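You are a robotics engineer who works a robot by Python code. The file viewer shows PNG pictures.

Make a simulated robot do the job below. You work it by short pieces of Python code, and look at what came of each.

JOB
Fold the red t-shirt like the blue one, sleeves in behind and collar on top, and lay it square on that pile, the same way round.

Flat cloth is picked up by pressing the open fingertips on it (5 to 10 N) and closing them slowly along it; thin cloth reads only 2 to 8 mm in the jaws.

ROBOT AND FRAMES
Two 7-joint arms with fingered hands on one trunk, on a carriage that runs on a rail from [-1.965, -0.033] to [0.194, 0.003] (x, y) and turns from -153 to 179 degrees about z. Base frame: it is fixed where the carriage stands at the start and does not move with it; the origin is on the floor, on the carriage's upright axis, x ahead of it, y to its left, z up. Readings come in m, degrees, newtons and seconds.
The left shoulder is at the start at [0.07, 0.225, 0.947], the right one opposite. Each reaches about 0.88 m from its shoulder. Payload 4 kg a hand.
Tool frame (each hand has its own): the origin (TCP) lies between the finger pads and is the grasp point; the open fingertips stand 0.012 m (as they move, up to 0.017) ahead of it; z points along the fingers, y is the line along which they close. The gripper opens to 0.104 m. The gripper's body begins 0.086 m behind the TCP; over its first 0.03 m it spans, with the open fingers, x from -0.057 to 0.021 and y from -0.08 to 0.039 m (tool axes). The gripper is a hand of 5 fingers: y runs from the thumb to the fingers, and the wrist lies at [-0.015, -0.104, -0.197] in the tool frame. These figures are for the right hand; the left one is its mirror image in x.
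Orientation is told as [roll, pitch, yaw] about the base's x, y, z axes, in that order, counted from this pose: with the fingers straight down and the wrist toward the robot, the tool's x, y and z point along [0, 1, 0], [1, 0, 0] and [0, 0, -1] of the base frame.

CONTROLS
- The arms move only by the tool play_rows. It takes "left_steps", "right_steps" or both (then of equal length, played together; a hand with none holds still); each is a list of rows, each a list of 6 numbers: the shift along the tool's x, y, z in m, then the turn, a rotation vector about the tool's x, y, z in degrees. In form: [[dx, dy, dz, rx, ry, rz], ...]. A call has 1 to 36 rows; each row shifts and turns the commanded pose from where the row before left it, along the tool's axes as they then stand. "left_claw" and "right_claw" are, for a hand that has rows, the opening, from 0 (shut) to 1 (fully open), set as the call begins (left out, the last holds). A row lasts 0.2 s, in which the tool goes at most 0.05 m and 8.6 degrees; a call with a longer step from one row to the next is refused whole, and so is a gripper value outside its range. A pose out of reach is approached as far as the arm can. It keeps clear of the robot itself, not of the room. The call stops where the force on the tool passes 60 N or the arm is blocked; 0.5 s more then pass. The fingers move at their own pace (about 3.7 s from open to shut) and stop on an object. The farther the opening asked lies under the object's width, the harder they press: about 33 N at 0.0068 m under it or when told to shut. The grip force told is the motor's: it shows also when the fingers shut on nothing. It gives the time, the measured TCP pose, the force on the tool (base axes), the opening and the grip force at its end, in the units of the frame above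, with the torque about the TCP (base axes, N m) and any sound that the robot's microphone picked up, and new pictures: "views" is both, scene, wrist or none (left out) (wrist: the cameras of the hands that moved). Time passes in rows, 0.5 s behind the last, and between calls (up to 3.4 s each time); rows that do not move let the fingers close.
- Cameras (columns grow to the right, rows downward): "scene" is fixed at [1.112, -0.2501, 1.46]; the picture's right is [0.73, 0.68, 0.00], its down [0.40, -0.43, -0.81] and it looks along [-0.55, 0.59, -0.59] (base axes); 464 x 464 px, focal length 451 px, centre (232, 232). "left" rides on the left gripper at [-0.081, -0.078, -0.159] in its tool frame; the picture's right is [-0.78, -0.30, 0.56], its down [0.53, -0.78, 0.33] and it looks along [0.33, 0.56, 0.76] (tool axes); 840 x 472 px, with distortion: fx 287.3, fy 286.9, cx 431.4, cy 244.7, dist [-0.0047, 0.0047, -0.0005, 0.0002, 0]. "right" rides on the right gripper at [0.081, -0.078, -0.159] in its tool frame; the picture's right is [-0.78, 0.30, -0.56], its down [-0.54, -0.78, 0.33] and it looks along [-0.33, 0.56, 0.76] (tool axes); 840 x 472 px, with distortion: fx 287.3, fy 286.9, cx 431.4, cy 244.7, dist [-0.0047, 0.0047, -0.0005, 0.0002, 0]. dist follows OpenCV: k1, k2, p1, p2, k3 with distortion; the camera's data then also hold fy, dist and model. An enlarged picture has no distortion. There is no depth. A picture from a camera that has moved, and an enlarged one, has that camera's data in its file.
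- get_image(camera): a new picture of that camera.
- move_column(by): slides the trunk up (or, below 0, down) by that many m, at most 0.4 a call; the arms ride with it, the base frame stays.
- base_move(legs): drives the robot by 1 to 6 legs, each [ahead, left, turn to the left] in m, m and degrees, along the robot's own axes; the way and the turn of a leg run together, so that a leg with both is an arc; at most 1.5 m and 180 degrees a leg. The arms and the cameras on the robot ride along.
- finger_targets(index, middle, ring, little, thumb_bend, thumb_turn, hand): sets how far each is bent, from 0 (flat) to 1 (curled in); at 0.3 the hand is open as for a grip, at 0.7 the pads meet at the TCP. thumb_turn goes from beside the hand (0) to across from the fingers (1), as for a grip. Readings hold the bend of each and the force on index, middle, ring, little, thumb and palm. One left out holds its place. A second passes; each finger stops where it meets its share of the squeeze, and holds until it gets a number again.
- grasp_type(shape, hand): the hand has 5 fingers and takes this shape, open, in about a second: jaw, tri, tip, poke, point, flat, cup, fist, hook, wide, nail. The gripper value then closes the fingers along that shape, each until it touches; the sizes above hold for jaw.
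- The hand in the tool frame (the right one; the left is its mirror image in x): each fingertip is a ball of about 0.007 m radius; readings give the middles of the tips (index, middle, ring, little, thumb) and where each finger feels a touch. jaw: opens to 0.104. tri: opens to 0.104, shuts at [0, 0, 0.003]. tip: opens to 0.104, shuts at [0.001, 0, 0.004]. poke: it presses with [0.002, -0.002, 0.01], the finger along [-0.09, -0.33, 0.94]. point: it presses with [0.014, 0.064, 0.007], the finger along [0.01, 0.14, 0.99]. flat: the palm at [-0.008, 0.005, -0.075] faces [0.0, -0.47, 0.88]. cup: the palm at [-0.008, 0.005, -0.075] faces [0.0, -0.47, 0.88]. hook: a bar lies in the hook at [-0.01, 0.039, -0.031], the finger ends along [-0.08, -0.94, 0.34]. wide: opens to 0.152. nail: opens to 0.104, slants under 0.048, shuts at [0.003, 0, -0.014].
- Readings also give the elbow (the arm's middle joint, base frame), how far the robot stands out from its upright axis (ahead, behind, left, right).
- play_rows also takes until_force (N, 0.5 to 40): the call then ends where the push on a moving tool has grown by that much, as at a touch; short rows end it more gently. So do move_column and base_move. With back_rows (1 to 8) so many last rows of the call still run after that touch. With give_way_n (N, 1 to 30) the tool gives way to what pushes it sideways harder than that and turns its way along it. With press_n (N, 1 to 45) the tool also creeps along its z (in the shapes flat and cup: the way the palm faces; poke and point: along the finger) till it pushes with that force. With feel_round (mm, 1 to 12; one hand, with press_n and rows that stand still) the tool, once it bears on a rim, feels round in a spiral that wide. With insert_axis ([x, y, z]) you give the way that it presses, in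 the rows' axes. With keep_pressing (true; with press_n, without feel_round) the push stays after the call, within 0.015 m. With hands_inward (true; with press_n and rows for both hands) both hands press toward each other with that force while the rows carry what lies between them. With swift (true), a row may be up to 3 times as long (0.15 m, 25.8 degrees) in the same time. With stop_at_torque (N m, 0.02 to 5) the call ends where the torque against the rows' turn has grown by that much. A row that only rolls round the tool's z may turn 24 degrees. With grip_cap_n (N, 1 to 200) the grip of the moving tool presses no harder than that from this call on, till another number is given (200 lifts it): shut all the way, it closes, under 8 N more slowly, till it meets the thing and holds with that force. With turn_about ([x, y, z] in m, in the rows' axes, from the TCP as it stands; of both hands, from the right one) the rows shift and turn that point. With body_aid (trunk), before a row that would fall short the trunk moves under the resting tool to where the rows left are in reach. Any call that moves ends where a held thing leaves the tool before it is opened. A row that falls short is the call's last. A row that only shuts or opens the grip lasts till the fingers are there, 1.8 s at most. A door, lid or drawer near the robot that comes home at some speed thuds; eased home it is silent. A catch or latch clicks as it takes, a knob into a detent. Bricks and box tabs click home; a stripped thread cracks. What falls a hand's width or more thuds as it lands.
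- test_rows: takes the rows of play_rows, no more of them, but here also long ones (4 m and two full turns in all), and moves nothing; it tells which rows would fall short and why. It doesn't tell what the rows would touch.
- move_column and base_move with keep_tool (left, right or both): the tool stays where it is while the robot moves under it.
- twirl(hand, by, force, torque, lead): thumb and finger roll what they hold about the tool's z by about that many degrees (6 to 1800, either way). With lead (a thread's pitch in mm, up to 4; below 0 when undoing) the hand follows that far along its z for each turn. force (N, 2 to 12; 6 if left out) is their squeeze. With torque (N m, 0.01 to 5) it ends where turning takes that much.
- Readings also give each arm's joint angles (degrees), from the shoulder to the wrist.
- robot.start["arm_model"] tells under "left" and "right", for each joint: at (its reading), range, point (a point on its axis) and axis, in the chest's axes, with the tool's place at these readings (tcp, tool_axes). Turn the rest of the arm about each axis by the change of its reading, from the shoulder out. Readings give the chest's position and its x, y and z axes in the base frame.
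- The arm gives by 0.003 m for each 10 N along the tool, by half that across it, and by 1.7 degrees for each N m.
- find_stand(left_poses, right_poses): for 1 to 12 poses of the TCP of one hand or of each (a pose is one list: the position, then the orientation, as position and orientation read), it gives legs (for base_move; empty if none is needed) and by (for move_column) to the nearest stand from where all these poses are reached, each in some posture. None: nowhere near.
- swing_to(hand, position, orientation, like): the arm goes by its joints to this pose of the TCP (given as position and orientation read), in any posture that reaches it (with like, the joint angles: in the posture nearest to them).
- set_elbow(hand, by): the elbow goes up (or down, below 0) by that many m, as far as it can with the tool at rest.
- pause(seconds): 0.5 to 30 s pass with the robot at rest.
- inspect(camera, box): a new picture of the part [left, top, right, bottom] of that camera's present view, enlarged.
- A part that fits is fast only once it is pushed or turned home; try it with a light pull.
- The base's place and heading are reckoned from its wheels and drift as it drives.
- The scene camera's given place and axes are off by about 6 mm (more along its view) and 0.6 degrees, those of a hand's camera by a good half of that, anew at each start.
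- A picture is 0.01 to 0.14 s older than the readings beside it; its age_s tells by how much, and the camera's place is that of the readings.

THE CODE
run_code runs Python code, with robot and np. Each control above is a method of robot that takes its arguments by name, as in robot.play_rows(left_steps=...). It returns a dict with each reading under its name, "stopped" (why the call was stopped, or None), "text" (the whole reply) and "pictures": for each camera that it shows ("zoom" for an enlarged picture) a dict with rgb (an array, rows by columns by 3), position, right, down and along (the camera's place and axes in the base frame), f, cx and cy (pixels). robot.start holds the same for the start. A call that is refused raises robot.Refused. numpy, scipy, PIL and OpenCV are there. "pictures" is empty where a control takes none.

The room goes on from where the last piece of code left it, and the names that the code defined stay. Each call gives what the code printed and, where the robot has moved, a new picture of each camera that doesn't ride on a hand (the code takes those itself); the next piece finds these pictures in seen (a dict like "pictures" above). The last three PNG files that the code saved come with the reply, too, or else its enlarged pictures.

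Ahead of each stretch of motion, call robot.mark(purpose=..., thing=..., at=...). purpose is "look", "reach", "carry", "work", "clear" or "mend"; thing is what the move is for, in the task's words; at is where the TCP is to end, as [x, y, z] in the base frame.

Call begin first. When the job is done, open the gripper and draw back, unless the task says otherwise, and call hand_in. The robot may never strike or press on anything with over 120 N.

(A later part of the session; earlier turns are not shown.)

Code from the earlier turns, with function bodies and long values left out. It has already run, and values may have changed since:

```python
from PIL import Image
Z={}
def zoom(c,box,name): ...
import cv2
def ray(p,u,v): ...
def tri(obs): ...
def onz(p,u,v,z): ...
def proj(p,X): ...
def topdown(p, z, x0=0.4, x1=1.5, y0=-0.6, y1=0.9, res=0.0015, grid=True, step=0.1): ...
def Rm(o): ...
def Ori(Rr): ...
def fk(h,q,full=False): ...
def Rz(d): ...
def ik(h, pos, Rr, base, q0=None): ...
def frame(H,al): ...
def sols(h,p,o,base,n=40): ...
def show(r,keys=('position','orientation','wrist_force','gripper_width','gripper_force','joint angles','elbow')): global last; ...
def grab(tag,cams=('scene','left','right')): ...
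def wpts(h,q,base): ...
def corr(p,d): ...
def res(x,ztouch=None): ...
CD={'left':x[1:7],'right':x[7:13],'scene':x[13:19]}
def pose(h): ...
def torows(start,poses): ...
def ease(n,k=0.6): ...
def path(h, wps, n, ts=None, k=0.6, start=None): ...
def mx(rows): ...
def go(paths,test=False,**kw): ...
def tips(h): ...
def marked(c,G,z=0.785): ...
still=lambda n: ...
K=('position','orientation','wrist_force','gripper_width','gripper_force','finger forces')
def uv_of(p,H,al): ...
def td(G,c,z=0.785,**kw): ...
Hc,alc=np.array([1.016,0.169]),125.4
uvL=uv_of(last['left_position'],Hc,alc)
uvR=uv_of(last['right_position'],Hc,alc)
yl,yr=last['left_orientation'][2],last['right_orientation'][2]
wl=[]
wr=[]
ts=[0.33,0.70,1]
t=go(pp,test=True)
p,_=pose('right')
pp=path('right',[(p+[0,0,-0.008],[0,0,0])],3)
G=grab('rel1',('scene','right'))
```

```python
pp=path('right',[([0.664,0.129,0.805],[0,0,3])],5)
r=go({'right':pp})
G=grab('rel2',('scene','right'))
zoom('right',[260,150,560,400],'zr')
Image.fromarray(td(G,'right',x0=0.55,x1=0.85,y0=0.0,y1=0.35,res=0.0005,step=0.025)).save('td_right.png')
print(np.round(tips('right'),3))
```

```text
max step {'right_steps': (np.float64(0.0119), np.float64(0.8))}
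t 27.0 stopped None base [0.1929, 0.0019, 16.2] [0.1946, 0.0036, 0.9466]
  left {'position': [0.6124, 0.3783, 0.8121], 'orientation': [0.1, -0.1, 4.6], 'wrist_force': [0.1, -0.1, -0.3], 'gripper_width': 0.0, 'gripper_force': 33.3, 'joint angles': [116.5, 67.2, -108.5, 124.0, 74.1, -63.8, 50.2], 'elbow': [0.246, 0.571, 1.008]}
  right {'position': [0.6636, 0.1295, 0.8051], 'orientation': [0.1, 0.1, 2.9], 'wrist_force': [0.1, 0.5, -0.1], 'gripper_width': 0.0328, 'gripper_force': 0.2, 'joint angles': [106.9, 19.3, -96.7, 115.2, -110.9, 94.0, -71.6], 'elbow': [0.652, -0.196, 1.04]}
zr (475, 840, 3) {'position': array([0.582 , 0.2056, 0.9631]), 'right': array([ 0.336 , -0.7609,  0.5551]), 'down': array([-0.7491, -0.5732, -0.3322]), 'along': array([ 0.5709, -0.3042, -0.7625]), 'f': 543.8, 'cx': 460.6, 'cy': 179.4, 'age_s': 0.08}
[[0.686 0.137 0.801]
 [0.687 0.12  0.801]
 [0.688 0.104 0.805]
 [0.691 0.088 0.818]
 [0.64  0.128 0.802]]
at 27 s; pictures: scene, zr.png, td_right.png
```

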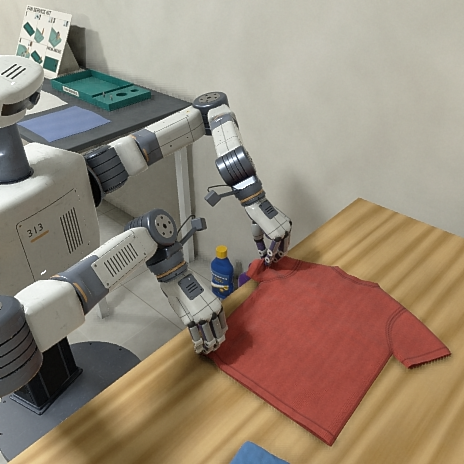

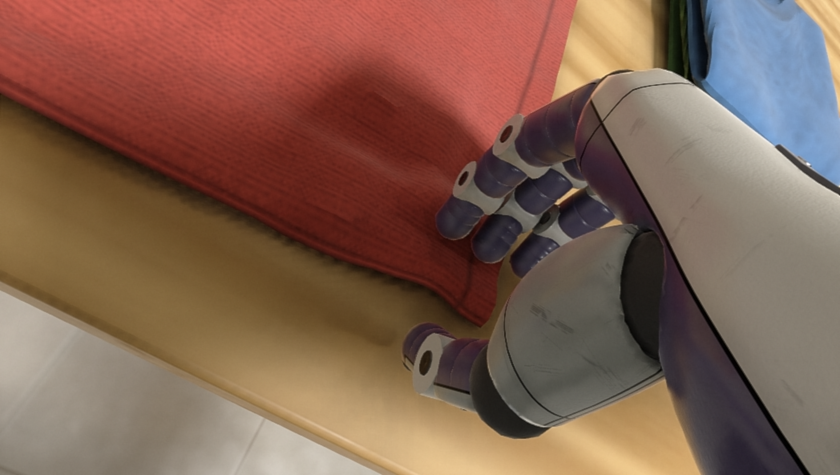

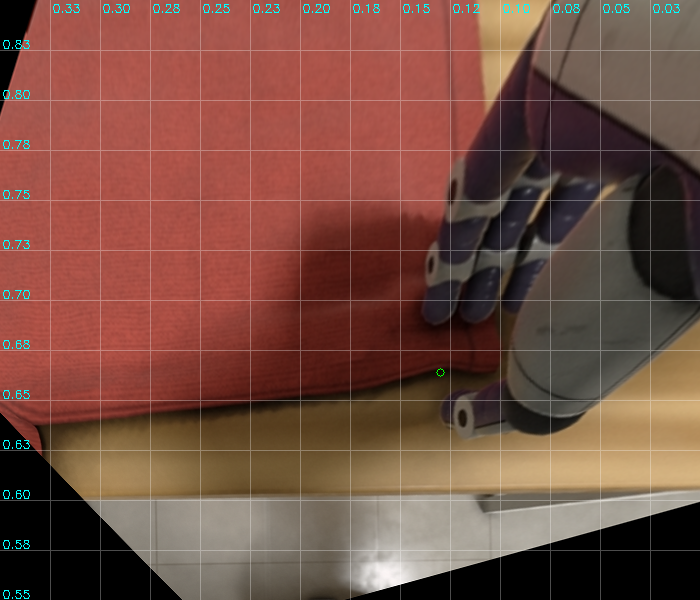

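```python
robot.mark(purpose='work',thing='pinch the edge of the near hem corner of the red t-shirt',at=[0.666,0.125,0.794])
pp=path('right',[([0.666,0.125,0.7945],[0,0,3])],3)
r=go({'right':pp})
r=robot.play_rows(right_steps=still(4),press_n=6);show(r,K)
r=robot.play_rows(right_steps=still(8),press_n=6,right_claw=0);show(r,K)
print(r['right_fingertips'])
zoom('right',[330,220,510,360],'zr')
```

```text
max step {'right_steps': (np.float64(0.0051), np.float64(0.1))}
t 28.0 stopped None base [0.1929, 0.0019, 16.2] [0.1945, 0.0036, 0.9466]
  left {'position': [0.6123, 0.3783, 0.8121], 'orientation': [0.1, -0.1, 4.6], 'wrist_force': [0.0, 0.0, -0.2], 'gripper_width': 0.0, 'gripper_force': 33.5, 'joint angles': [116.5, 67.2, -108.5, 124.0, 74.1, -63.8, 50.2], 'elbow': [0.246, 0.571, 1.008]}
  right {'position': [0.6656, 0.1247, 0.7943], 'orientation': [-0.2, -0.2, 2.9], 'wrist_force': [0.3, 0.3, -0.4], 'gripper_width': 0.0328, 'gripper_force': 0.0, 'joint angles': [106.1, 19.8, -97.9, 116.0, -112.5, 93.6, -71.1], 'elbow': [0.653, -0.199, 1.035]}
t 29.1 stopped None base [0.1929, 0.0019, 16.2] [0.1939, 0.0034, 0.9467]
  left {'position': [0.6118, 0.3782, 0.8123], 'orientation': [0.1, -0.1, 4.6], 'wrist_force': [-0.1, 0.0, -0.3], 'gripper_width': 0.0, 'gripper_force': 32.8, 'finger forces': [0.0, 0.1, 0.0, 0.0, 0.0, 0.1]}
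  right {'position': [0.6664, 0.1249, 0.7931], 'orientation': [-0.1, -0.7, 2.8], 'wrist_force': [0.5, -0.2, 7.2], 'gripper_width': 0.031, 'gripper_force': 0.0, 'finger forces': [0.1, 0.1, 0.1, 0.0, 0.1, 0.0]}
t 32.4 stopped None base [0.1929, 0.0019, 16.2] [0.194, 0.0035, 0.9467]
  left {'position': [0.6118, 0.3782, 0.8124], 'orientation': [0.1, -0.1, 4.6], 'wrist_force': [0.0, 0.0, -0.2], 'gripper_width': 0.0, 'gripper_force': 32.8, 'finger forces': [0.1, 0.1, 0.1, 0.0, 0.1, 0.0]}
  right {'position': [0.6656, 0.1247, 0.7923], 'orientation': [-0.3, -0.3, 2.9], 'wrist_force': [-0.1, -0.4, 5.9], 'gripper_width': 0.0, 'gripper_force': 32.5, 'finger forces': [0.0, 0.0, 0.1, 0.0, 0.0, 0.0]}
[[0.0059, -0.0035, 0.0017], [-0.0097, -0.0004, 0.0034], [-0.0269, 0.0002, 0.0006], [-0.043, 0.0017, -0.012], [-0.0024, -0.0009, 0.0006]]
zr (475, 840, 3) {'position': array([0.5827, 0.202 , 0.9491]), 'right': array([ 0.3315, -0.7573,  0.5627]), 'down': array([-0.7463, -0.5754, -0.3347]), 'along': array([ 0.5772, -0.309 , -0.7559]), 'f': 970.9, 'cx': 458.6, 'cy': 83.4, 'age_s': 0.087}
at 32 s; pictures: scene, zr.png
```

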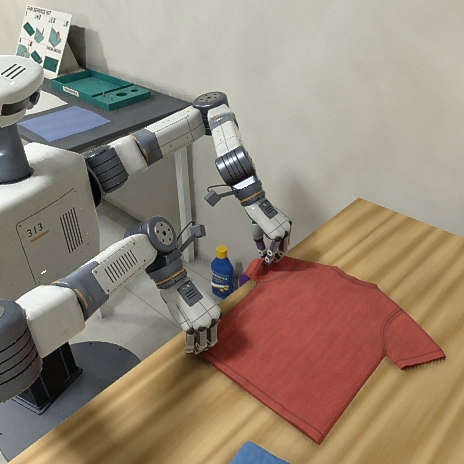

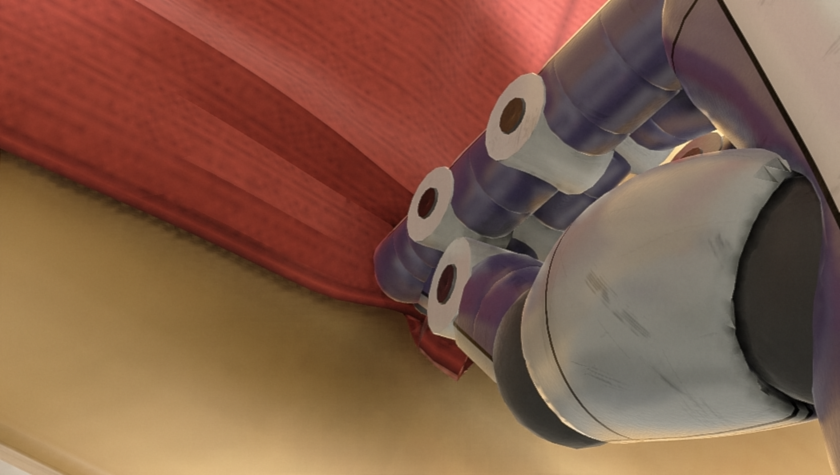

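```python
robot.mark(purpose='work',thing='fold the near side of the red t-shirt',at=[0.66,0.125,0.825])
pl,_=pose('left');pr,_=pose('right')
r=go({'left':path('left',[(pl+[-0.018,0,0.016],[0,0,2])],6),'right':path('right',[(pr+[-0.012,0,0.032],[0,0,2])],6)})
G=grab('lift2')
Image.fromarray(td(G,'scene',x1=1.1,y0=-0.05,y1=0.6,res=0.0008)).save('td_scene.png')
zoom('left',[300,100,700,400],'zl');zoom('right',[260,150,560,400],'zr')
```

```text
max step {'left_steps': (np.float64(0.0052), np.float64(0.6)), 'right_steps': (np.float64(0.0074), np.float64(0.2))}
t 34.1 stopped None base [0.1929, 0.0019, 16.2] [0.1945, 0.0037, 0.9471]
  left {'position': [0.5939, 0.3787, 0.8279], 'orientation': [-0.2, 0.2, 1.9], 'wrist_force': [0.3, 0.1, -0.3], 'gripper_width': 0.0, 'gripper_force': 33.2, 'joint angles': [120.2, 70.2, -108.7, 125.8, 78.7, -64.6, 45.4], 'elbow': [0.226, 0.573, 1.009]}
  right {'position': [0.6542, 0.1246, 0.821], 'orientation': [0.1, 0.1, 2.4], 'wrist_force': [0.2, 0.2, -0.3], 'gripper_width': 0.0, 'gripper_force': 12.7, 'joint angles': [108.5, 19.6, -95.0, 116.6, -108.6, 95.9, -70.8], 'elbow': [0.649, -0.199, 1.049]}
zl (475, 840, 3) {'position': array([0.5196, 0.2954, 0.987 ]), 'right': array([-0.2706, -0.7883, -0.5525]), 'down': array([-0.7958,  0.5061, -0.3324]), 'along': array([ 0.5417,  0.3497, -0.7644]), 'f': 453.2, 'cx': 311.9, 'cy': 228.6, 'age_s': 0.089}
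zr (475, 840, 3) {'position': array([0.5732, 0.2016, 0.9788]), 'right': array([ 0.3291, -0.7635,  0.5556]), 'down': array([-0.7539, -0.5668, -0.3323]), 'along': array([ 0.5686, -0.3096, -0.7621]), 'f': 543.8, 'cx': 460.6, 'cy': 179.4, 'age_s': 0.098}
at 34 s; pictures: scene, td_scene.png, zl.png, zr.png
```

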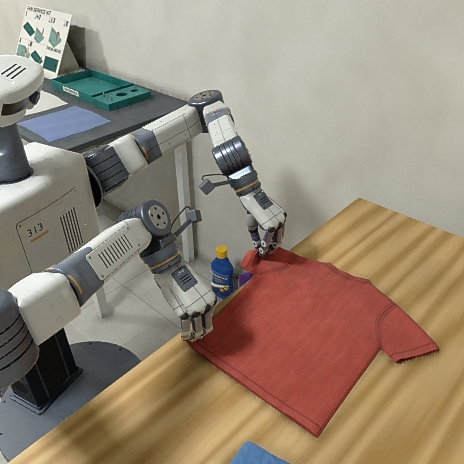

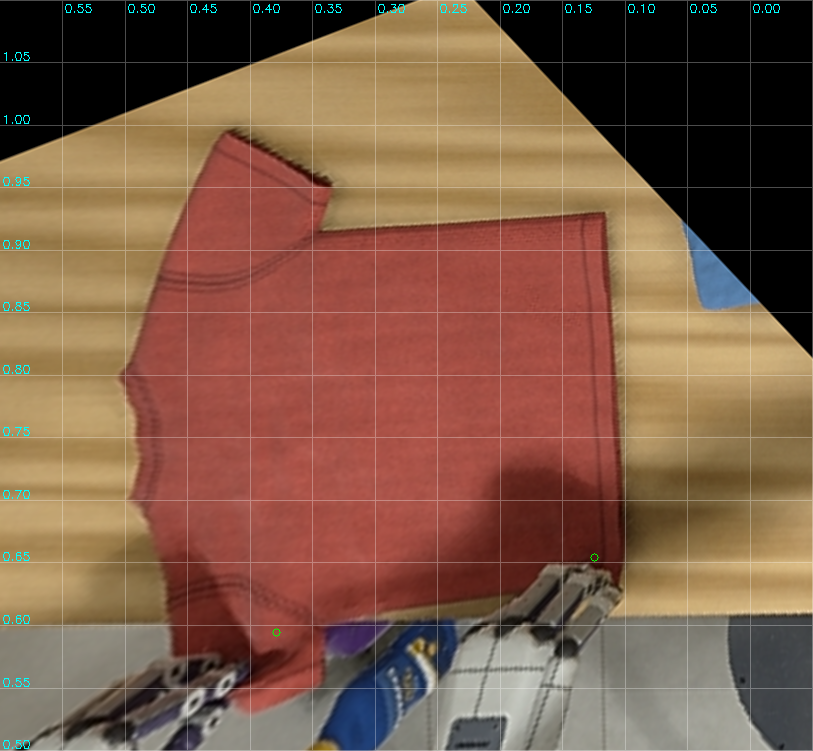

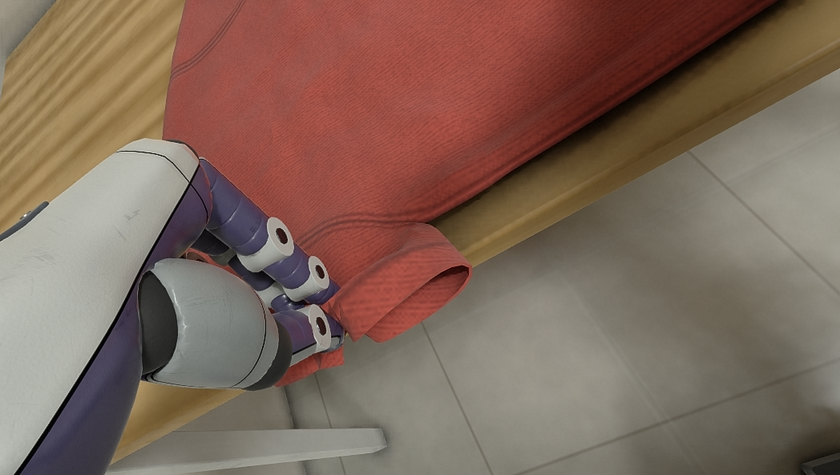

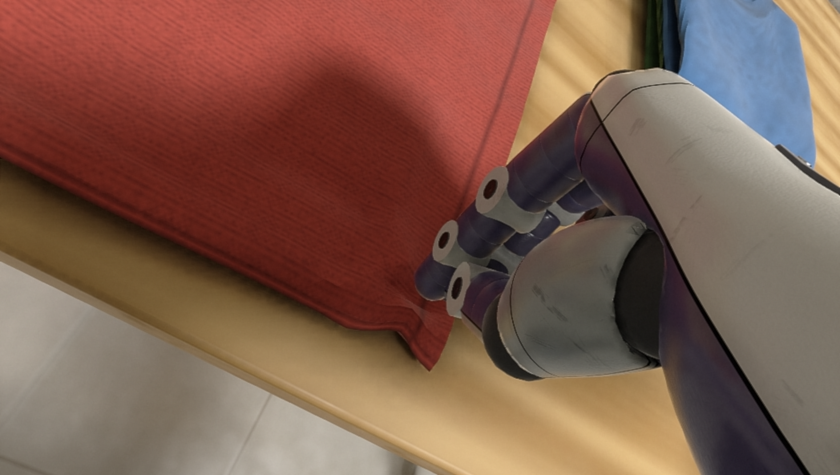

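```python
print(last['right_fingertips'],last['left_fingertips'])
Image.fromarray(td(G,'right',x0=0.575,x1=0.775,y0=0.05,y1=0.3,res=0.0003,step=0.025)).save('td_right.png')
Image.fromarray(td(G,'left',x0=0.575,x1=0.775,y0=0.05,y1=0.3,res=0.0003,step=0.025)).save('td_left.png')
pz=corr(Z['zr'],CD['right'])
for uv in [(431,371),(400,333),(350,326),(250,280)]: print(np.round(onz(pz,*uv,0.784),4))
```

```text
[[0.0063, -0.0021, 0.0014], [-0.011, 0.0038, 0.0031], [-0.0264, 0.0046, -0.0002], [-0.0416, 0.0061, -0.0122], [-0.0028, 0.0014, -0.0008]] [[-0.0066, 0.0054, 0.0056], [0.0096, 0.0031, 0.0043], [0.0261, -0.0002, 0.0], [0.0436, 0.0015, -0.0118], [0.0, -0.0084, 0.004]]
[0.635 0.102 0.784]
[0.6416 0.1206 0.784 ]
[0.6342 0.1403 0.784 ]
[0.6305 0.18   0.784 ]
at 34 s; pictures: td_right.png, td_left.png
```

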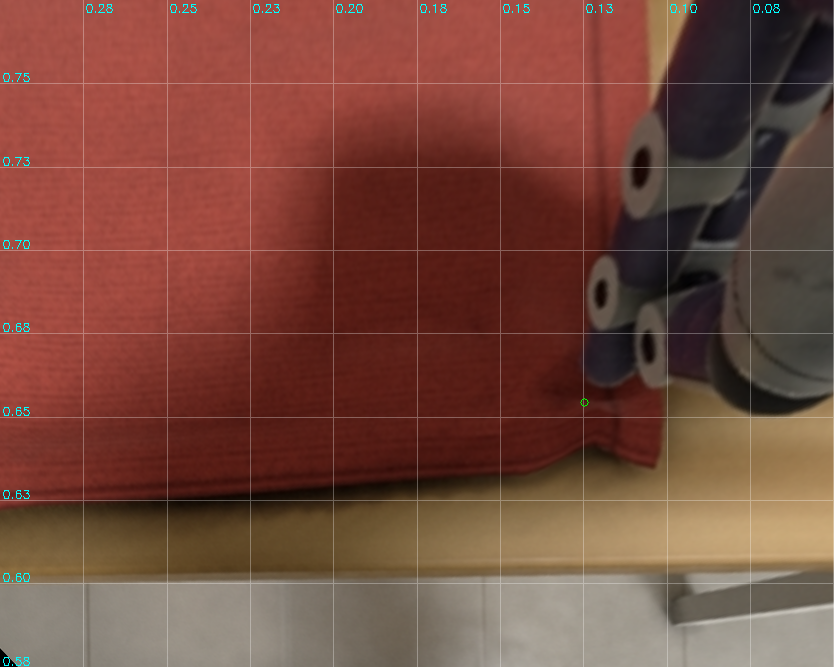

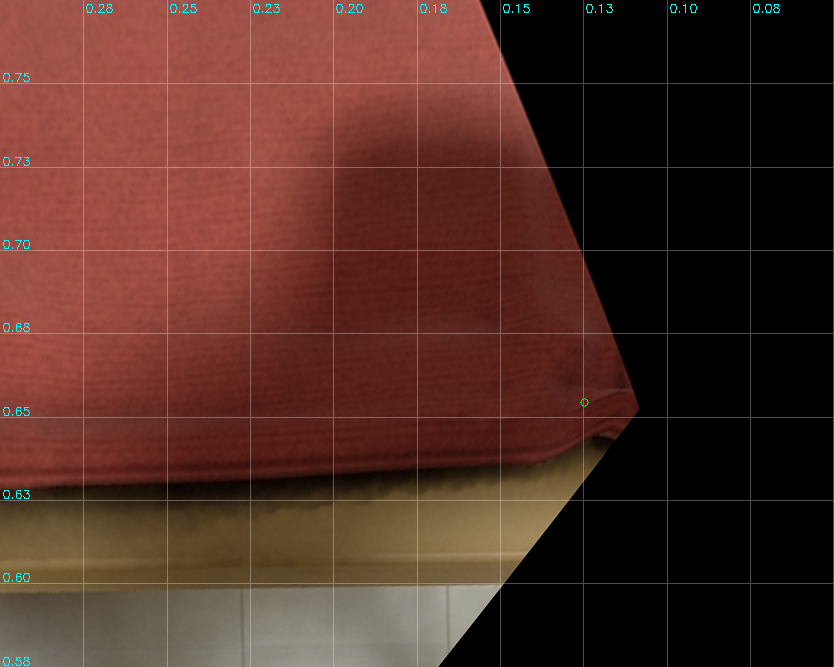

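```python
robot.mark(purpose='mend',thing='pinch the near hem corner of the red t-shirt again',at=[0.660,0.128,0.794])
pp=path('right',[([0.660,0.128,0.808],[0,0,3]),([0.660,0.128,0.7945],[0,0,3])],9,ts=[0.65,1])
r=go({'right':pp},right_claw=0.285)
print(np.round(tips('right'),3))
r=robot.play_rows(right_steps=still(4),press_n=7);show(r,K)
zoom('right',[330,220,510,360],'zr0')
r=robot.play_rows(right_steps=still(8),press_n=7,right_claw=0);show(r,K)
print(r['right_fingertips'])
zoom('right',[330,220,510,360],'zr')
```

```text
max step {'right_steps': (np.float64(0.0046), np.float64(0.1))}
t 36.3 stopped None base [0.1929, 0.0019, 16.2] [0.1946, 0.0036, 0.9471]
  left {'position': [0.5941, 0.3786, 0.8278], 'orientation': [-0.2, 0.2, 1.9], 'wrist_force': [0.3, -0.2, -0.2], 'gripper_width': 0.0, 'gripper_force': 33.4, 'joint angles': [120.2, 70.1, -108.8, 125.8, 78.7, -64.6, 45.5], 'elbow': [0.227, 0.573, 1.009]}
  right {'position': [0.6598, 0.1283, 0.7951], 'orientation': [0.1, 0.2, 2.9], 'wrist_force': [0.0, 0.0, -0.2], 'gripper_width': 0.0278, 'gripper_force': 0.2, 'joint angles': [106.0, 19.1, -97.4, 116.2, -112.0, 93.9, -70.3], 'elbow': [0.653, -0.195, 1.035]}
[[0.682 0.135 0.791]
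 [0.683 0.118 0.791]
 [0.683 0.103 0.795]
 [0.687 0.088 0.807]
 [0.637 0.127 0.792]]
t 37.5 stopped None base [0.1929, 0.0019, 16.2] [0.1941, 0.0034, 0.9471]
  left {'position': [0.5937, 0.3785, 0.8279], 'orientation': [-0.2, 0.2, 1.9], 'wrist_force': [0.2, 0.1, -0.1], 'gripper_width': 0.0, 'gripper_force': 33.0, 'finger forces': [0.1, 0.0, 0.0, 0.0, 0.0, 0.0]}
  right {'position': [0.6604, 0.1283, 0.7929], 'orientation': [0.1, -0.3, 2.8], 'wrist_force': [0.5, -0.2, 6.1], 'gripper_width': 0.0288, 'gripper_force': 0.0, 'finger forces': [0.0, 0.0, 0.0, 0.0, 0.0, 0.0]}
zr0 (475, 840, 3) {'position': array([0.5777, 0.2046, 0.9503]), 'right': array([ 0.3309, -0.7618,  0.557 ]), 'down': array([-0.7476, -0.5718, -0.3379]), 'along': array([ 0.5759, -0.3045, -0.7587]), 'f': 970.9, 'cx': 458.6, 'cy': 83.4, 'age_s': 0.095}
t 40.8 stopped None base [0.1929, 0.0019, 16.2] [0.1943, 0.0034, 0.9471]
  left {'position': [0.5939, 0.3785, 0.8281], 'orientation': [-0.2, 0.2, 1.9], 'wrist_force': [0.0, -0.1, -0.3], 'gripper_width': 0.0, 'gripper_force': 33.1, 'finger forces': [0.1, 0.0, 0.1, 0.0, 0.1, 0.1]}
  right {'position': [0.6604, 0.1283, 0.7931], 'orientation': [0.2, 0.0, 2.8], 'wrist_force': [1.0, -0.4, 4.9], 'gripper_width': 0.0, 'gripper_force': 32.8, 'finger forces': [0.0, 0.1, 0.1, 0.0, 0.1, 0.0]}
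[[0.007, 0.004, 0.0035], [-0.0111, -0.0037, -0.0006], [-0.0275, -0.0002, 0.0005], [-0.043, 0.0026, -0.0118], [-0.0007, 0.0099, -0.003]]
zr (475, 840, 3) {'position': array([0.5785, 0.2045, 0.9509]), 'right': array([ 0.3333, -0.7621,  0.5551]), 'down': array([-0.7492, -0.5715, -0.335 ]), 'along': array([ 0.5726, -0.3042, -0.7614]), 'f': 970.9, 'cx': 458.6, 'cy': 83.4, 'age_s': 0.102}
at 41 s; pictures: scene, zr0.png, zr.png
```

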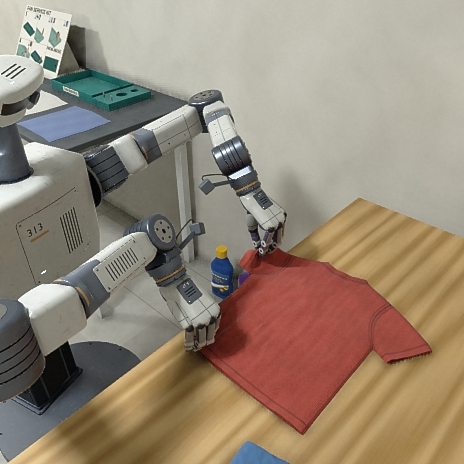

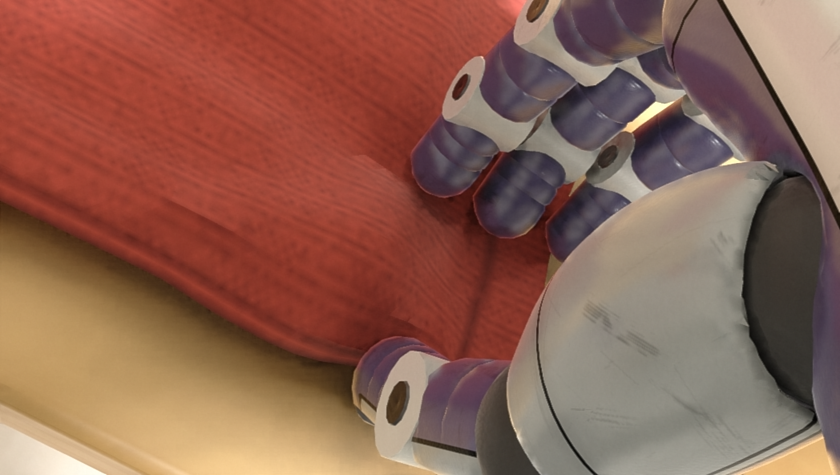

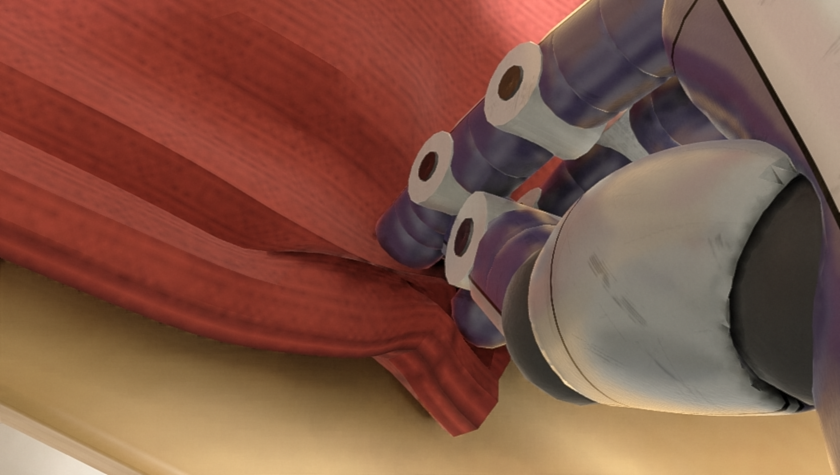

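```python
robot.mark(purpose='work',thing='fold the near side of the red t-shirt',at=[0.664,0.128,0.815])
r=go({'right':path('right',[([0.664,0.128,0.816],[0,0,3])],5)})
print(r['right_fingertips'])
G=grab('lift3')
Image.fromarray(td(G,'scene',x1=1.1,y0=-0.05,y1=0.6,res=0.0008)).save('td_scene.png')
zoom('right',[300,190,540,390],'zr');zoom('left',[560,0,800,140],'zl')
```

```text
max step {'right_steps': (np.float64(0.0062), np.float64(0.1))}
t 42.3 stopped None base [0.1929, 0.0019, 16.2] [0.1945, 0.0037, 0.9471]
  left {'position': [0.5941, 0.3786, 0.8279], 'orientation': [-0.2, 0.2, 1.9], 'wrist_force': [0.0, 0.0, -0.2], 'gripper_width': 0.0, 'gripper_force': 32.9, 'joint angles': [120.2, 70.1, -108.8, 125.8, 78.7, -64.6, 45.4], 'elbow': [0.227, 0.573, 1.009]}
  right {'position': [0.6634, 0.1276, 0.8132], 'orientation': [0.1, 0.2, 2.8], 'wrist_force': [0.2, 0.1, -0.6], 'gripper_width': 0.0, 'gripper_force': 3.8, 'joint angles': [107.5, 19.7, -95.9, 115.3, -110.1, 94.5, -72.2], 'elbow': [0.651, -0.199, 1.043]}
[[0.0094, 0.0044, 0.0052], [-0.0101, -0.0055, -0.0022], [-0.0283, 0.0037, 0.0005], [-0.0425, 0.0047, -0.0124], [0.0001, 0.0069, -0.003]]
zr (475, 840, 3) {'position': array([0.5818, 0.204 , 0.9711]), 'right': array([ 0.3361, -0.7603,  0.5558]), 'down': array([-0.7493, -0.5734, -0.3313]), 'along': array([ 0.5706, -0.3051, -0.7625]), 'f': 679.9, 'cx': 447.0, 'cy': 129.4, 'age_s': 0.086}
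zl (475, 840, 3) {'position': array([0.5198, 0.2953, 0.987 ]), 'right': array([-0.2708, -0.7881, -0.5527]), 'down': array([-0.7957,  0.5064, -0.3322]), 'along': array([ 0.5417,  0.3498, -0.7643]), 'f': 968.1, 'cx': -412.9, 'cy': 824.4, 'age_s': 0.078}
at 42 s; pictures: scene, td_scene.png, zr.png, zl.png
```

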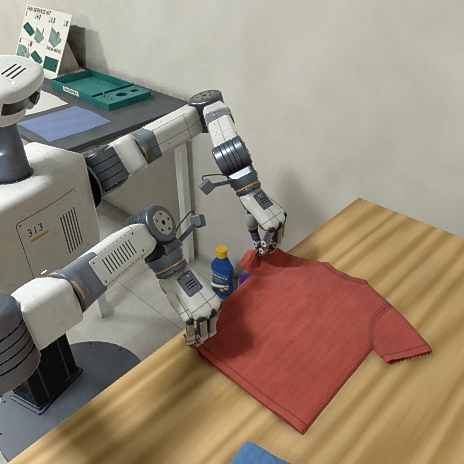

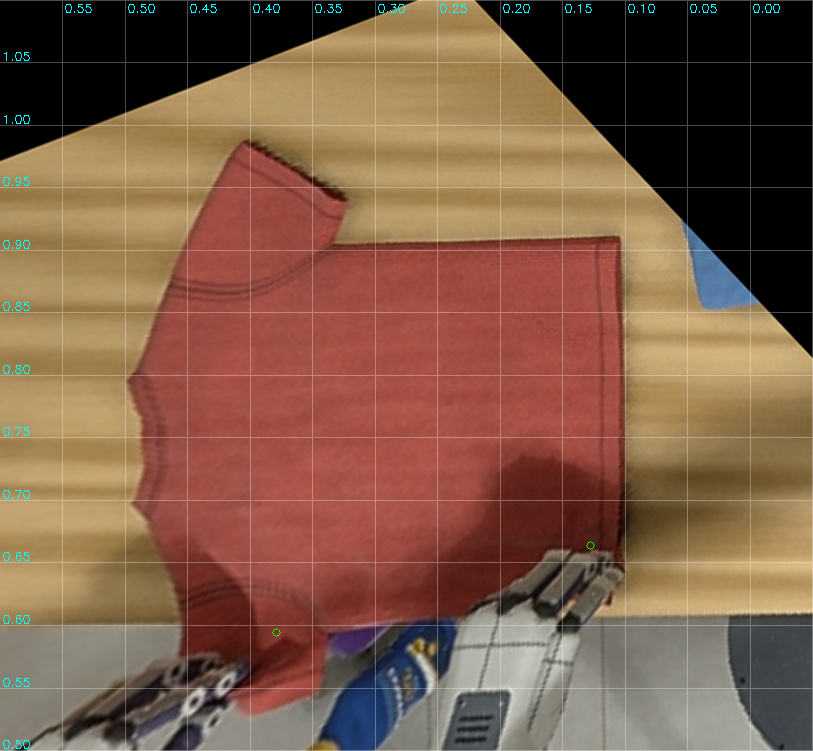

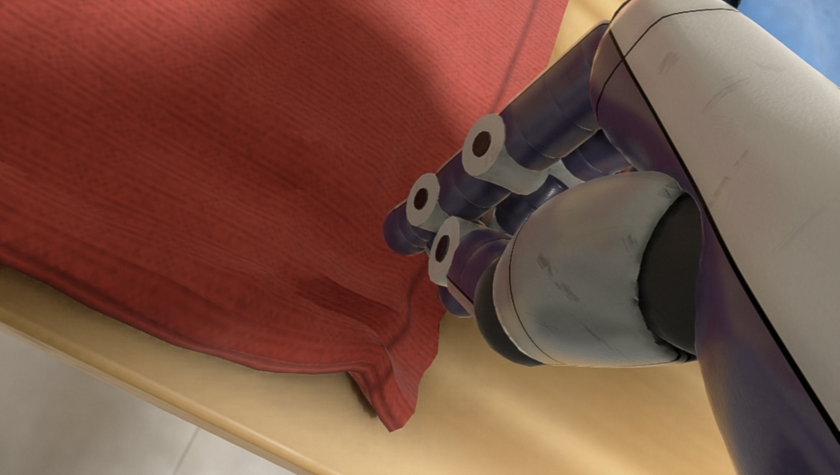

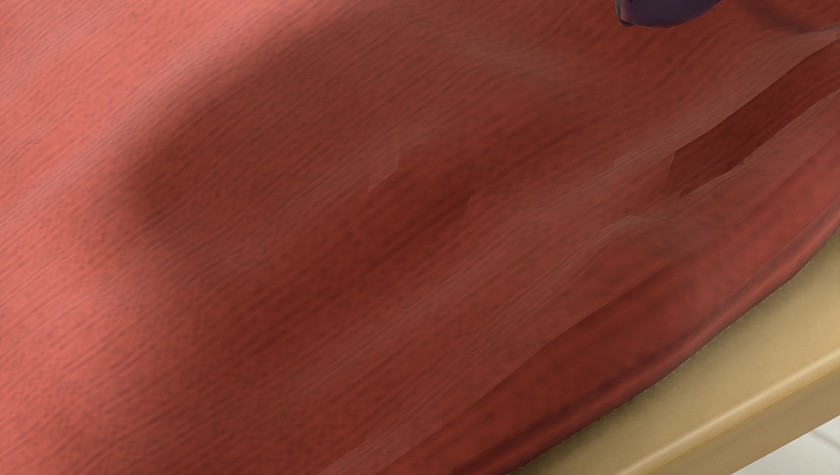

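```python
robot.mark(purpose='work',thing='fold the near side of the red t-shirt',at=[0.655,0.381,0.874])
arc=lambda a,cx,y,rad,z0=0.789:np.array([cx-rad*np.cos(np.radians(a)),y,z0+rad*np.sin(np.radians(a))])
pp={'left':path('left',[(arc(55,0.665,0.380,0.085),[0,5,2]),(arc(83,0.665,0.381,0.086),[0,12,2])],9),
    'right':path('right',[([0.648,0.132,0.826],[0,-2,3]),([0.622,0.138,0.830],[0,-5,3])],9)}
r=go(pp,right_claw=0.42)
G=grab('raise1')
zoom('right',[100,130,540,410],'zr');Image.fromarray(G['left']['rgb']).save('left.png');zoom('scene',[170,220,340,390],'zs')
```

```text
max step {'left_steps': (np.float64(0.011), np.float64(1.9)), 'right_steps': (np.float64(0.0066), np.float64(0.8))}
t 44.5 stopped None base [0.1929, 0.0019, 16.2] [0.1944, 0.0037, 0.9477]
  left {'position': [0.6544, 0.3808, 0.8749], 'orientation': [0.0, 11.7, 2.0], 'wrist_force': [-0.1, 0.3, 0.1], 'gripper_width': 0.0, 'gripper_force': 32.4, 'joint angles': [121.0, 53.3, -106.4, 102.5, 95.4, -73.8, 34.7], 'elbow': [0.31, 0.543, 1.056]}
  right {'position': [0.6212, 0.1385, 0.83], 'orientation': [-0.2, -4.8, 3.3], 'wrist_force': [0.1, 0.0, -0.3], 'gripper_width': 0.0422, 'gripper_force': 0.1, 'joint angles': [112.1, 13.9, -95.9, 120.1, -108.5, 98.7, -63.2], 'elbow': [0.64, -0.167, 1.072]}
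zr (475, 840, 3) {'position': array([0.5262, 0.2144, 0.98  ]), 'right': array([ 0.2925, -0.7578,  0.5832]), 'down': array([-0.7144, -0.5787, -0.3936]), 'along': array([ 0.6358, -0.3015, -0.7105]), 'f': 485.6, 'cx': 607.7, 'cy': 194.0, 'age_s': 0.106}
zs (464, 464, 3) {'position': array([ 1.112 , -0.2501,  1.46  ]), 'right': array([0.7306, 0.6828, 0.    ]), 'down': array([ 0.4027, -0.4308, -0.8076]), 'along': array([-0.5515,  0.59  , -0.5897]), 'f': 1230.8, 'cx': 169.2, 'cy': 32.8, 'age_s': 0.094}
at 45 s; pictures: scene, zr.png, left.png, zs.png
```

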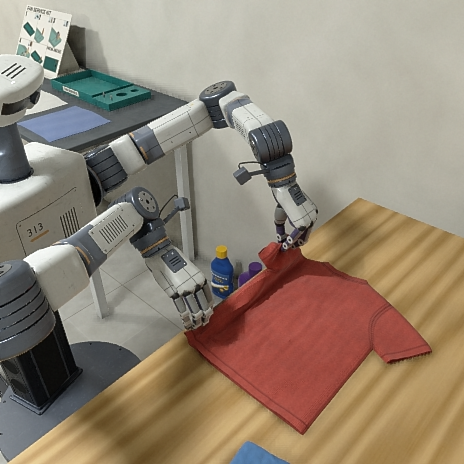

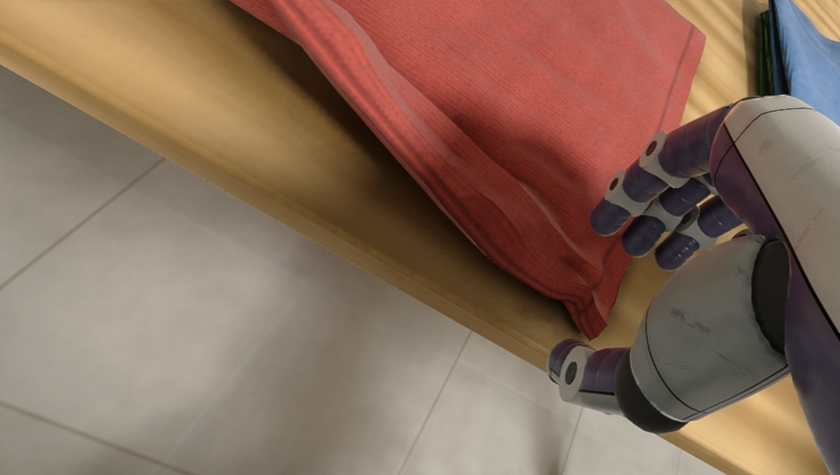

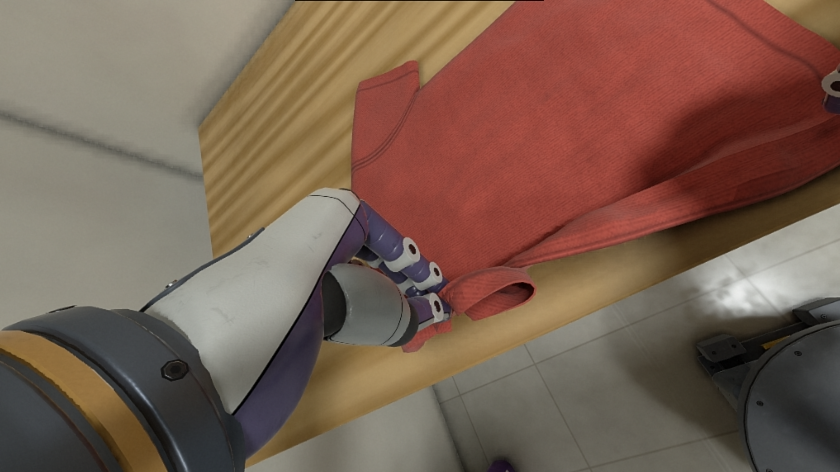

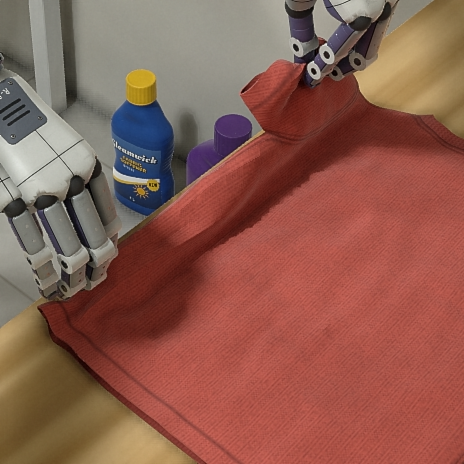

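```python
pz=corr(Z['zr'],CD['right'])
for n,uv,z in [('corner',(590,340),.782),('kink',(570,305),.786),('edge',(530,288),.783),('edge',(490,260),.785),('ridge',(575,250),.795),('hem',(620,285),.783),('table',(470,330),.78),('table',(440,300),.78)]: print(n,np.round(onz(pz,*uv,z),4))
Image.fromarray(td(G,'right',z=0.781,x0=0.575,x1=0.775,y0=0.05,y1=0.3,res=0.0003,step=0.025)).save('td_right.png')
zoom('right',[330,230,450,330],'zr2')
print(np.round(np.array(last['right_fingertips']),4))
```

```text
corner [0.6225 0.1107 0.782 ]
kink [0.6301 0.129  0.786 ]
edge [0.6278 0.1496 0.783 ]
edge [0.6277 0.1728 0.785 ]
ridge [0.6511 0.1412 0.795 ]
hem [0.6574 0.1051 0.783 ]
table [0.5985 0.1646 0.78  ]
table [0.6029 0.1818 0.78  ]
zr2 (475, 840, 3) {'position': array([0.5262, 0.2144, 0.98  ]), 'right': array([ 0.2925, -0.7578,  0.5832]), 'down': array([-0.7144, -0.5787, -0.3936]), 'along': array([ 0.6358, -0.3015, -0.7105]), 'f': 1359.1, 'cx': 616.1, 'cy': 69.6, 'age_s': 0.106}
[[ 0.006   0.0291  0.0054]
 [-0.0099  0.0296  0.005 ]
 [-0.0271  0.0301 -0.0007]
 [-0.0416  0.0324 -0.0125]
 [-0.0005 -0.03    0.0034]]
at 45 s; pictures: td_right.png, zr2.png
```

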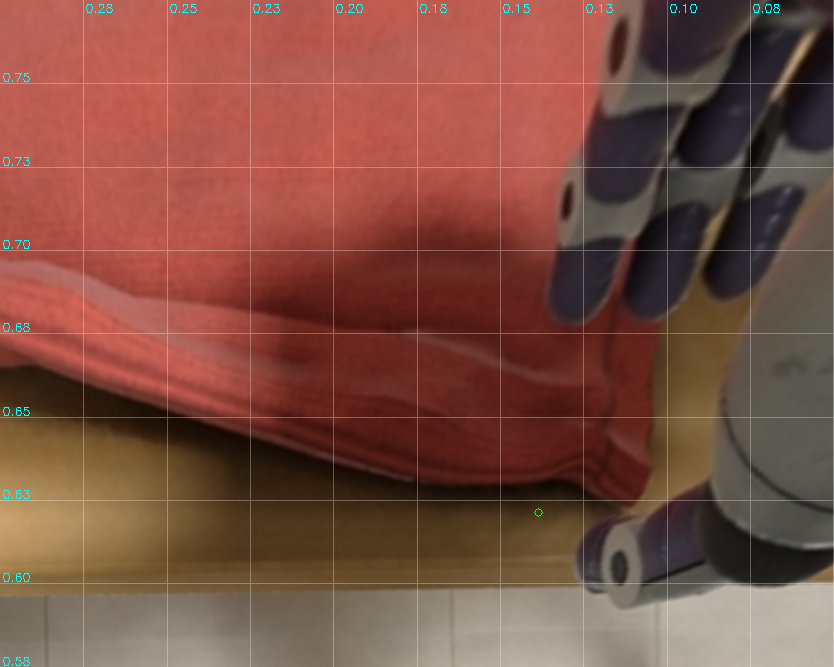

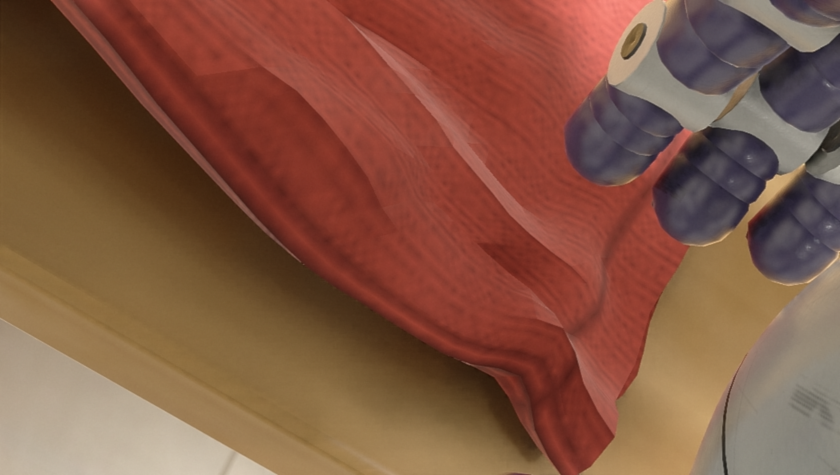

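```python
robot.mark(purpose='mend',thing='pinch the near hem corner of the red t-shirt again',at=[0.638,0.133,0.794])
pp=path('right',[([0.638,0.133,0.812],[0,-4.5,4]),([0.638,0.133,0.7945],[0,-4.5,4])],8,ts=[0.55,1])
r=go({'right':pp},right_claw=0.29)
print(np.round(tips('right'),4),r['right_torque'],r['right_wrist_force'])
r=robot.play_rows(right_steps=still(5),press_n=8);show(r,K)
print(np.round(tips('right'),4),r['right_torque'])
zoom('right',[330,220,510,360],'zr0')
```

```text
max step {'right_steps': (np.float64(0.0072), np.float64(0.2))}
t 46.5 stopped None base [0.1929, 0.0019, 16.2] [0.1946, 0.0036, 0.9476]
  left {'position': [0.6546, 0.3807, 0.8745], 'orientation': [0.1, 11.7, 2.0], 'wrist_force': [-0.1, 0.1, 0.2], 'gripper_width': 0.0, 'gripper_force': 33.0, 'joint angles': [121.0, 53.3, -106.4, 102.5, 95.4, -73.7, 34.8], 'elbow': [0.31, 0.543, 1.055]}
  right {'position': [0.6392, 0.132, 0.7949], 'orientation': [-0.2, -4.7, 3.8], 'wrist_force': [0.0, 0.4, -0.3], 'gripper_width': 0.0294, 'gripper_force': 0.1, 'joint angles': [108.7, 15.7, -100.1, 120.4, -114.2, 95.5, -63.6], 'elbow': [0.648, -0.176, 1.051]}
[[0.6612 0.1396 0.7925]
 [0.6622 0.1232 0.7925]
 [0.664  0.1063 0.7967]
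 [0.6661 0.0906 0.8088]
 [0.6159 0.1307 0.7906]] [-0.05, -0.03, -0.03] [0.0, 0.4, -0.3]
t 47.7 stopped None base [0.1929, 0.0019, 16.2] [0.1938, 0.0033, 0.9477]
  left {'position': [0.6539, 0.3804, 0.8748], 'orientation': [0.1, 11.6, 2.0], 'wrist_force': [-0.2, 0.2, -0.3], 'gripper_width': 0.0, 'gripper_force': 32.8, 'finger forces': [0.1, 0.0, 0.1, 0.1, 0.0, 0.0]}
  right {'position': [0.6388, 0.1327, 0.7941], 'orientation': [0.0, -4.5, 3.8], 'wrist_force': [-0.2, -0.8, 8.9], 'gripper_width': 0.0292, 'gripper_force': 0.1, 'finger forces': [0.1, 0.0, 0.0, 0.0, 8.7, 0.0]}
[[0.6608 0.1403 0.7917]
 [0.6618 0.1239 0.7915]
 [0.6636 0.107  0.7957]
 [0.6658 0.0913 0.8077]
 [0.6175 0.1304 0.7895]] [-0.03, 0.24, 0.02]
zr0 (475, 840, 3) {'position': array([0.5435, 0.2072, 0.945 ]), 'right': array([ 0.3023, -0.7571,  0.5791]), 'down': array([-0.711 , -0.5837, -0.3922]), 'along': array([ 0.635 , -0.2932, -0.7147]), 'f': 970.9, 'cx': 458.6, 'cy': 83.4, 'age_s': 0.093}
at 48 s; pictures: scene, zr0.png
```

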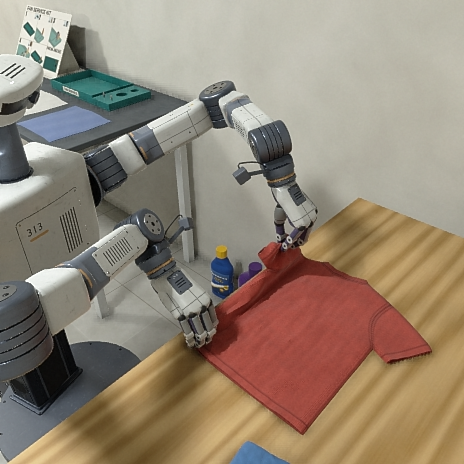

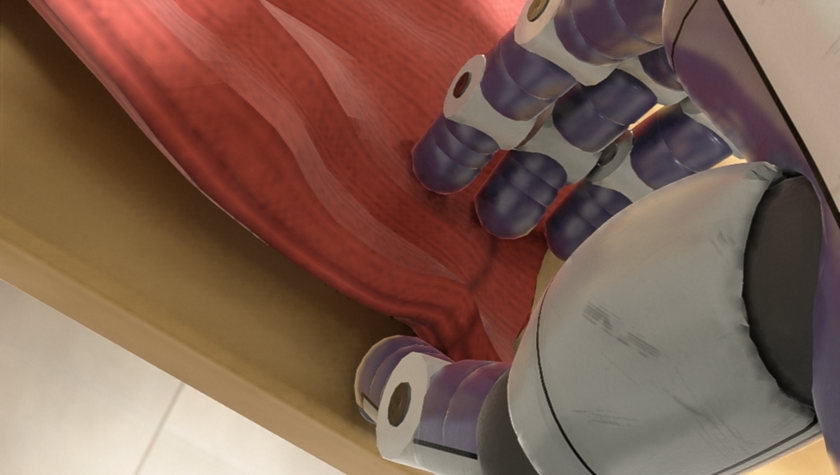

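```python
robot.mark(purpose='work',thing='pinch the near hem corner of the red t-shirt',at=[0.650,0.133,0.794])
Rr=pose('right')[1]
ey=Rr.T@np.array([np.cos(np.radians(4)),np.sin(np.radians(4)),0])
ax=Rr.T@np.array([-np.sin(np.radians(4)),np.cos(np.radians(4)),0])
rows=[list(map(float,np.r_[ey*0.0024,ax*0.3]))]*5+still(4)
r=robot.play_rows(right_steps=rows,press_n=7,right_claw=0,grip_cap_n=15);show(r,K)
print(r['right_fingertips'],r['right_torque'])
zoom('right',[330,220,510,360],'zr')
```

```text
t 49.8 stopped None base [0.1929, 0.0019, 16.2] [0.194, 0.0034, 0.9476]
  left {'position': [0.6541, 0.3805, 0.8748], 'orientation': [0.1, 11.6, 2.0], 'wrist_force': [-0.3, 0.1, -0.2], 'gripper_width': 0.0, 'gripper_force': 33.1, 'finger forces': [0.0, 0.0, 0.0, 0.0, 0.0, 0.0]}
  right {'position': [0.6504, 0.1333, 0.7938], 'orientation': [0.0, -3.2, 4.0], 'wrist_force': [-1.5, -0.3, 5.8], 'gripper_width': 0.0, 'gripper_force': 15.3, 'finger forces': [0.0, 0.0, 0.0, 0.0, 2.7, 0.0]}
[[0.0073, 0.0027, 0.0033], [-0.011, 0.0033, 0.0039], [-0.0264, -0.0004, 0.001], [-0.0419, 0.0018, -0.0128], [0.0003, -0.0094, 0.0038]] [-0.08, 0.0, -0.04]
zr (475, 840, 3) {'position': array([0.5581, 0.2078, 0.9467]), 'right': array([ 0.318 , -0.7549,  0.5735]), 'down': array([-0.7173, -0.5872, -0.3752]), 'along': array([ 0.62  , -0.292 , -0.7283]), 'f': 970.9, 'cx': 458.6, 'cy': 83.4, 'age_s': 0.086}
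at 50 s; pictures: scene, zr.png
```

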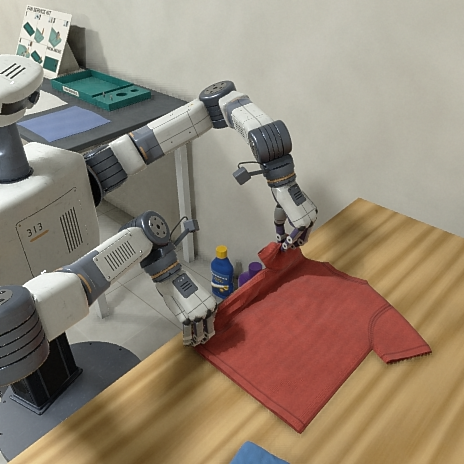

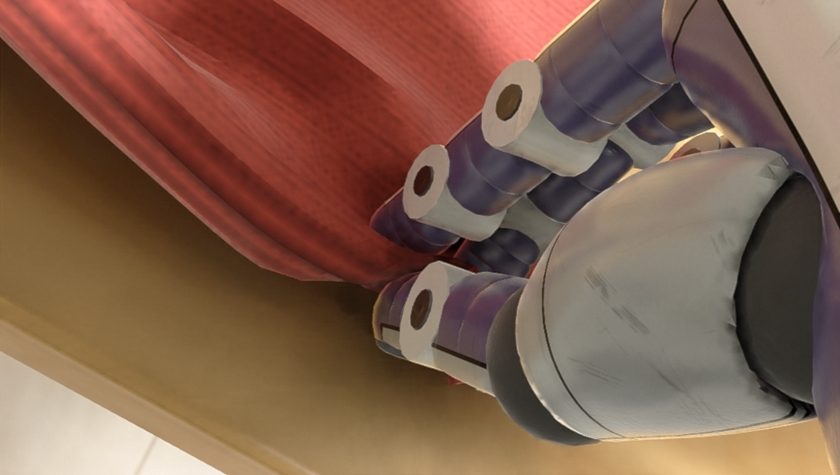

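```python
robot.mark(purpose='work',thing='fold the near side of the red t-shirt',at=[0.672,0.132,0.826])
pp={'right':path('right',[([0.655,0.133,0.812],[0,2,3]),([0.672,0.132,0.826],[0,12,2])],7)}
r=go(pp)
print(r['right_fingertips'])
G=grab('raise2')
zoom('right',[200,150,540,390],'zr');zoom('scene',[170,280,270,380],'zs');Image.fromarray(td(G,'scene',x1=1.1,y0=-0.05,y1=0.6,res=0.0008)).save('td_scene.png')
```

```text
max step {'right_steps': (np.float64(0.0072), np.float64(3.3))}
t 51.7 stopped None base [0.1929, 0.0019, 16.2] [0.1945, 0.0036, 0.9476]
  left {'position': [0.6545, 0.3807, 0.8746], 'orientation': [0.1, 11.7, 2.0], 'wrist_force': [0.0, 0.2, -0.3], 'gripper_width': 0.0, 'gripper_force': 33.0, 'joint angles': [121.0, 53.3, -106.4, 102.5, 95.4, -73.8, 34.8], 'elbow': [0.31, 0.543, 1.055]}
  right {'position': [0.6728, 0.1317, 0.823], 'orientation': [-0.3, 11.8, 1.5], 'wrist_force': [0.2, 0.4, -0.1], 'gripper_width': 0.0, 'gripper_force': 15.1, 'joint angles': [107.4, 20.3, -93.9, 105.5, -98.5, 92.0, -81.2], 'elbow': [0.651, -0.202, 1.044]}
[[0.009, 0.004, 0.0053], [-0.0114, 0.0023, 0.004], [-0.0264, -0.0004, 0.001], [-0.0419, 0.0018, -0.0128], [0.0, -0.0081, 0.0041]]
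zr (475, 840, 3) {'position': array([0.6267, 0.2118, 0.9929]), 'right': array([ 0.4256, -0.7618,  0.4885]), 'down': array([-0.8126, -0.5593, -0.1643]), 'along': array([ 0.3984, -0.327 , -0.8569]), 'f': 566.5, 'cx': 541.3, 'cy': 186.9, 'age_s': 0.103}
zs (464, 464, 3) {'position': array([ 1.112 , -0.2501,  1.46  ]), 'right': array([0.7306, 0.6828, 0.    ]), 'down': array([ 0.4027, -0.4308, -0.8076]), 'along': array([-0.5515,  0.59  , -0.5897]), 'f': 2092.3, 'cx': 287.7, 'cy': -222.7, 'age_s': 0.091}
at 52 s; pictures: scene, zr.png, zs.png, td_scene.png
```

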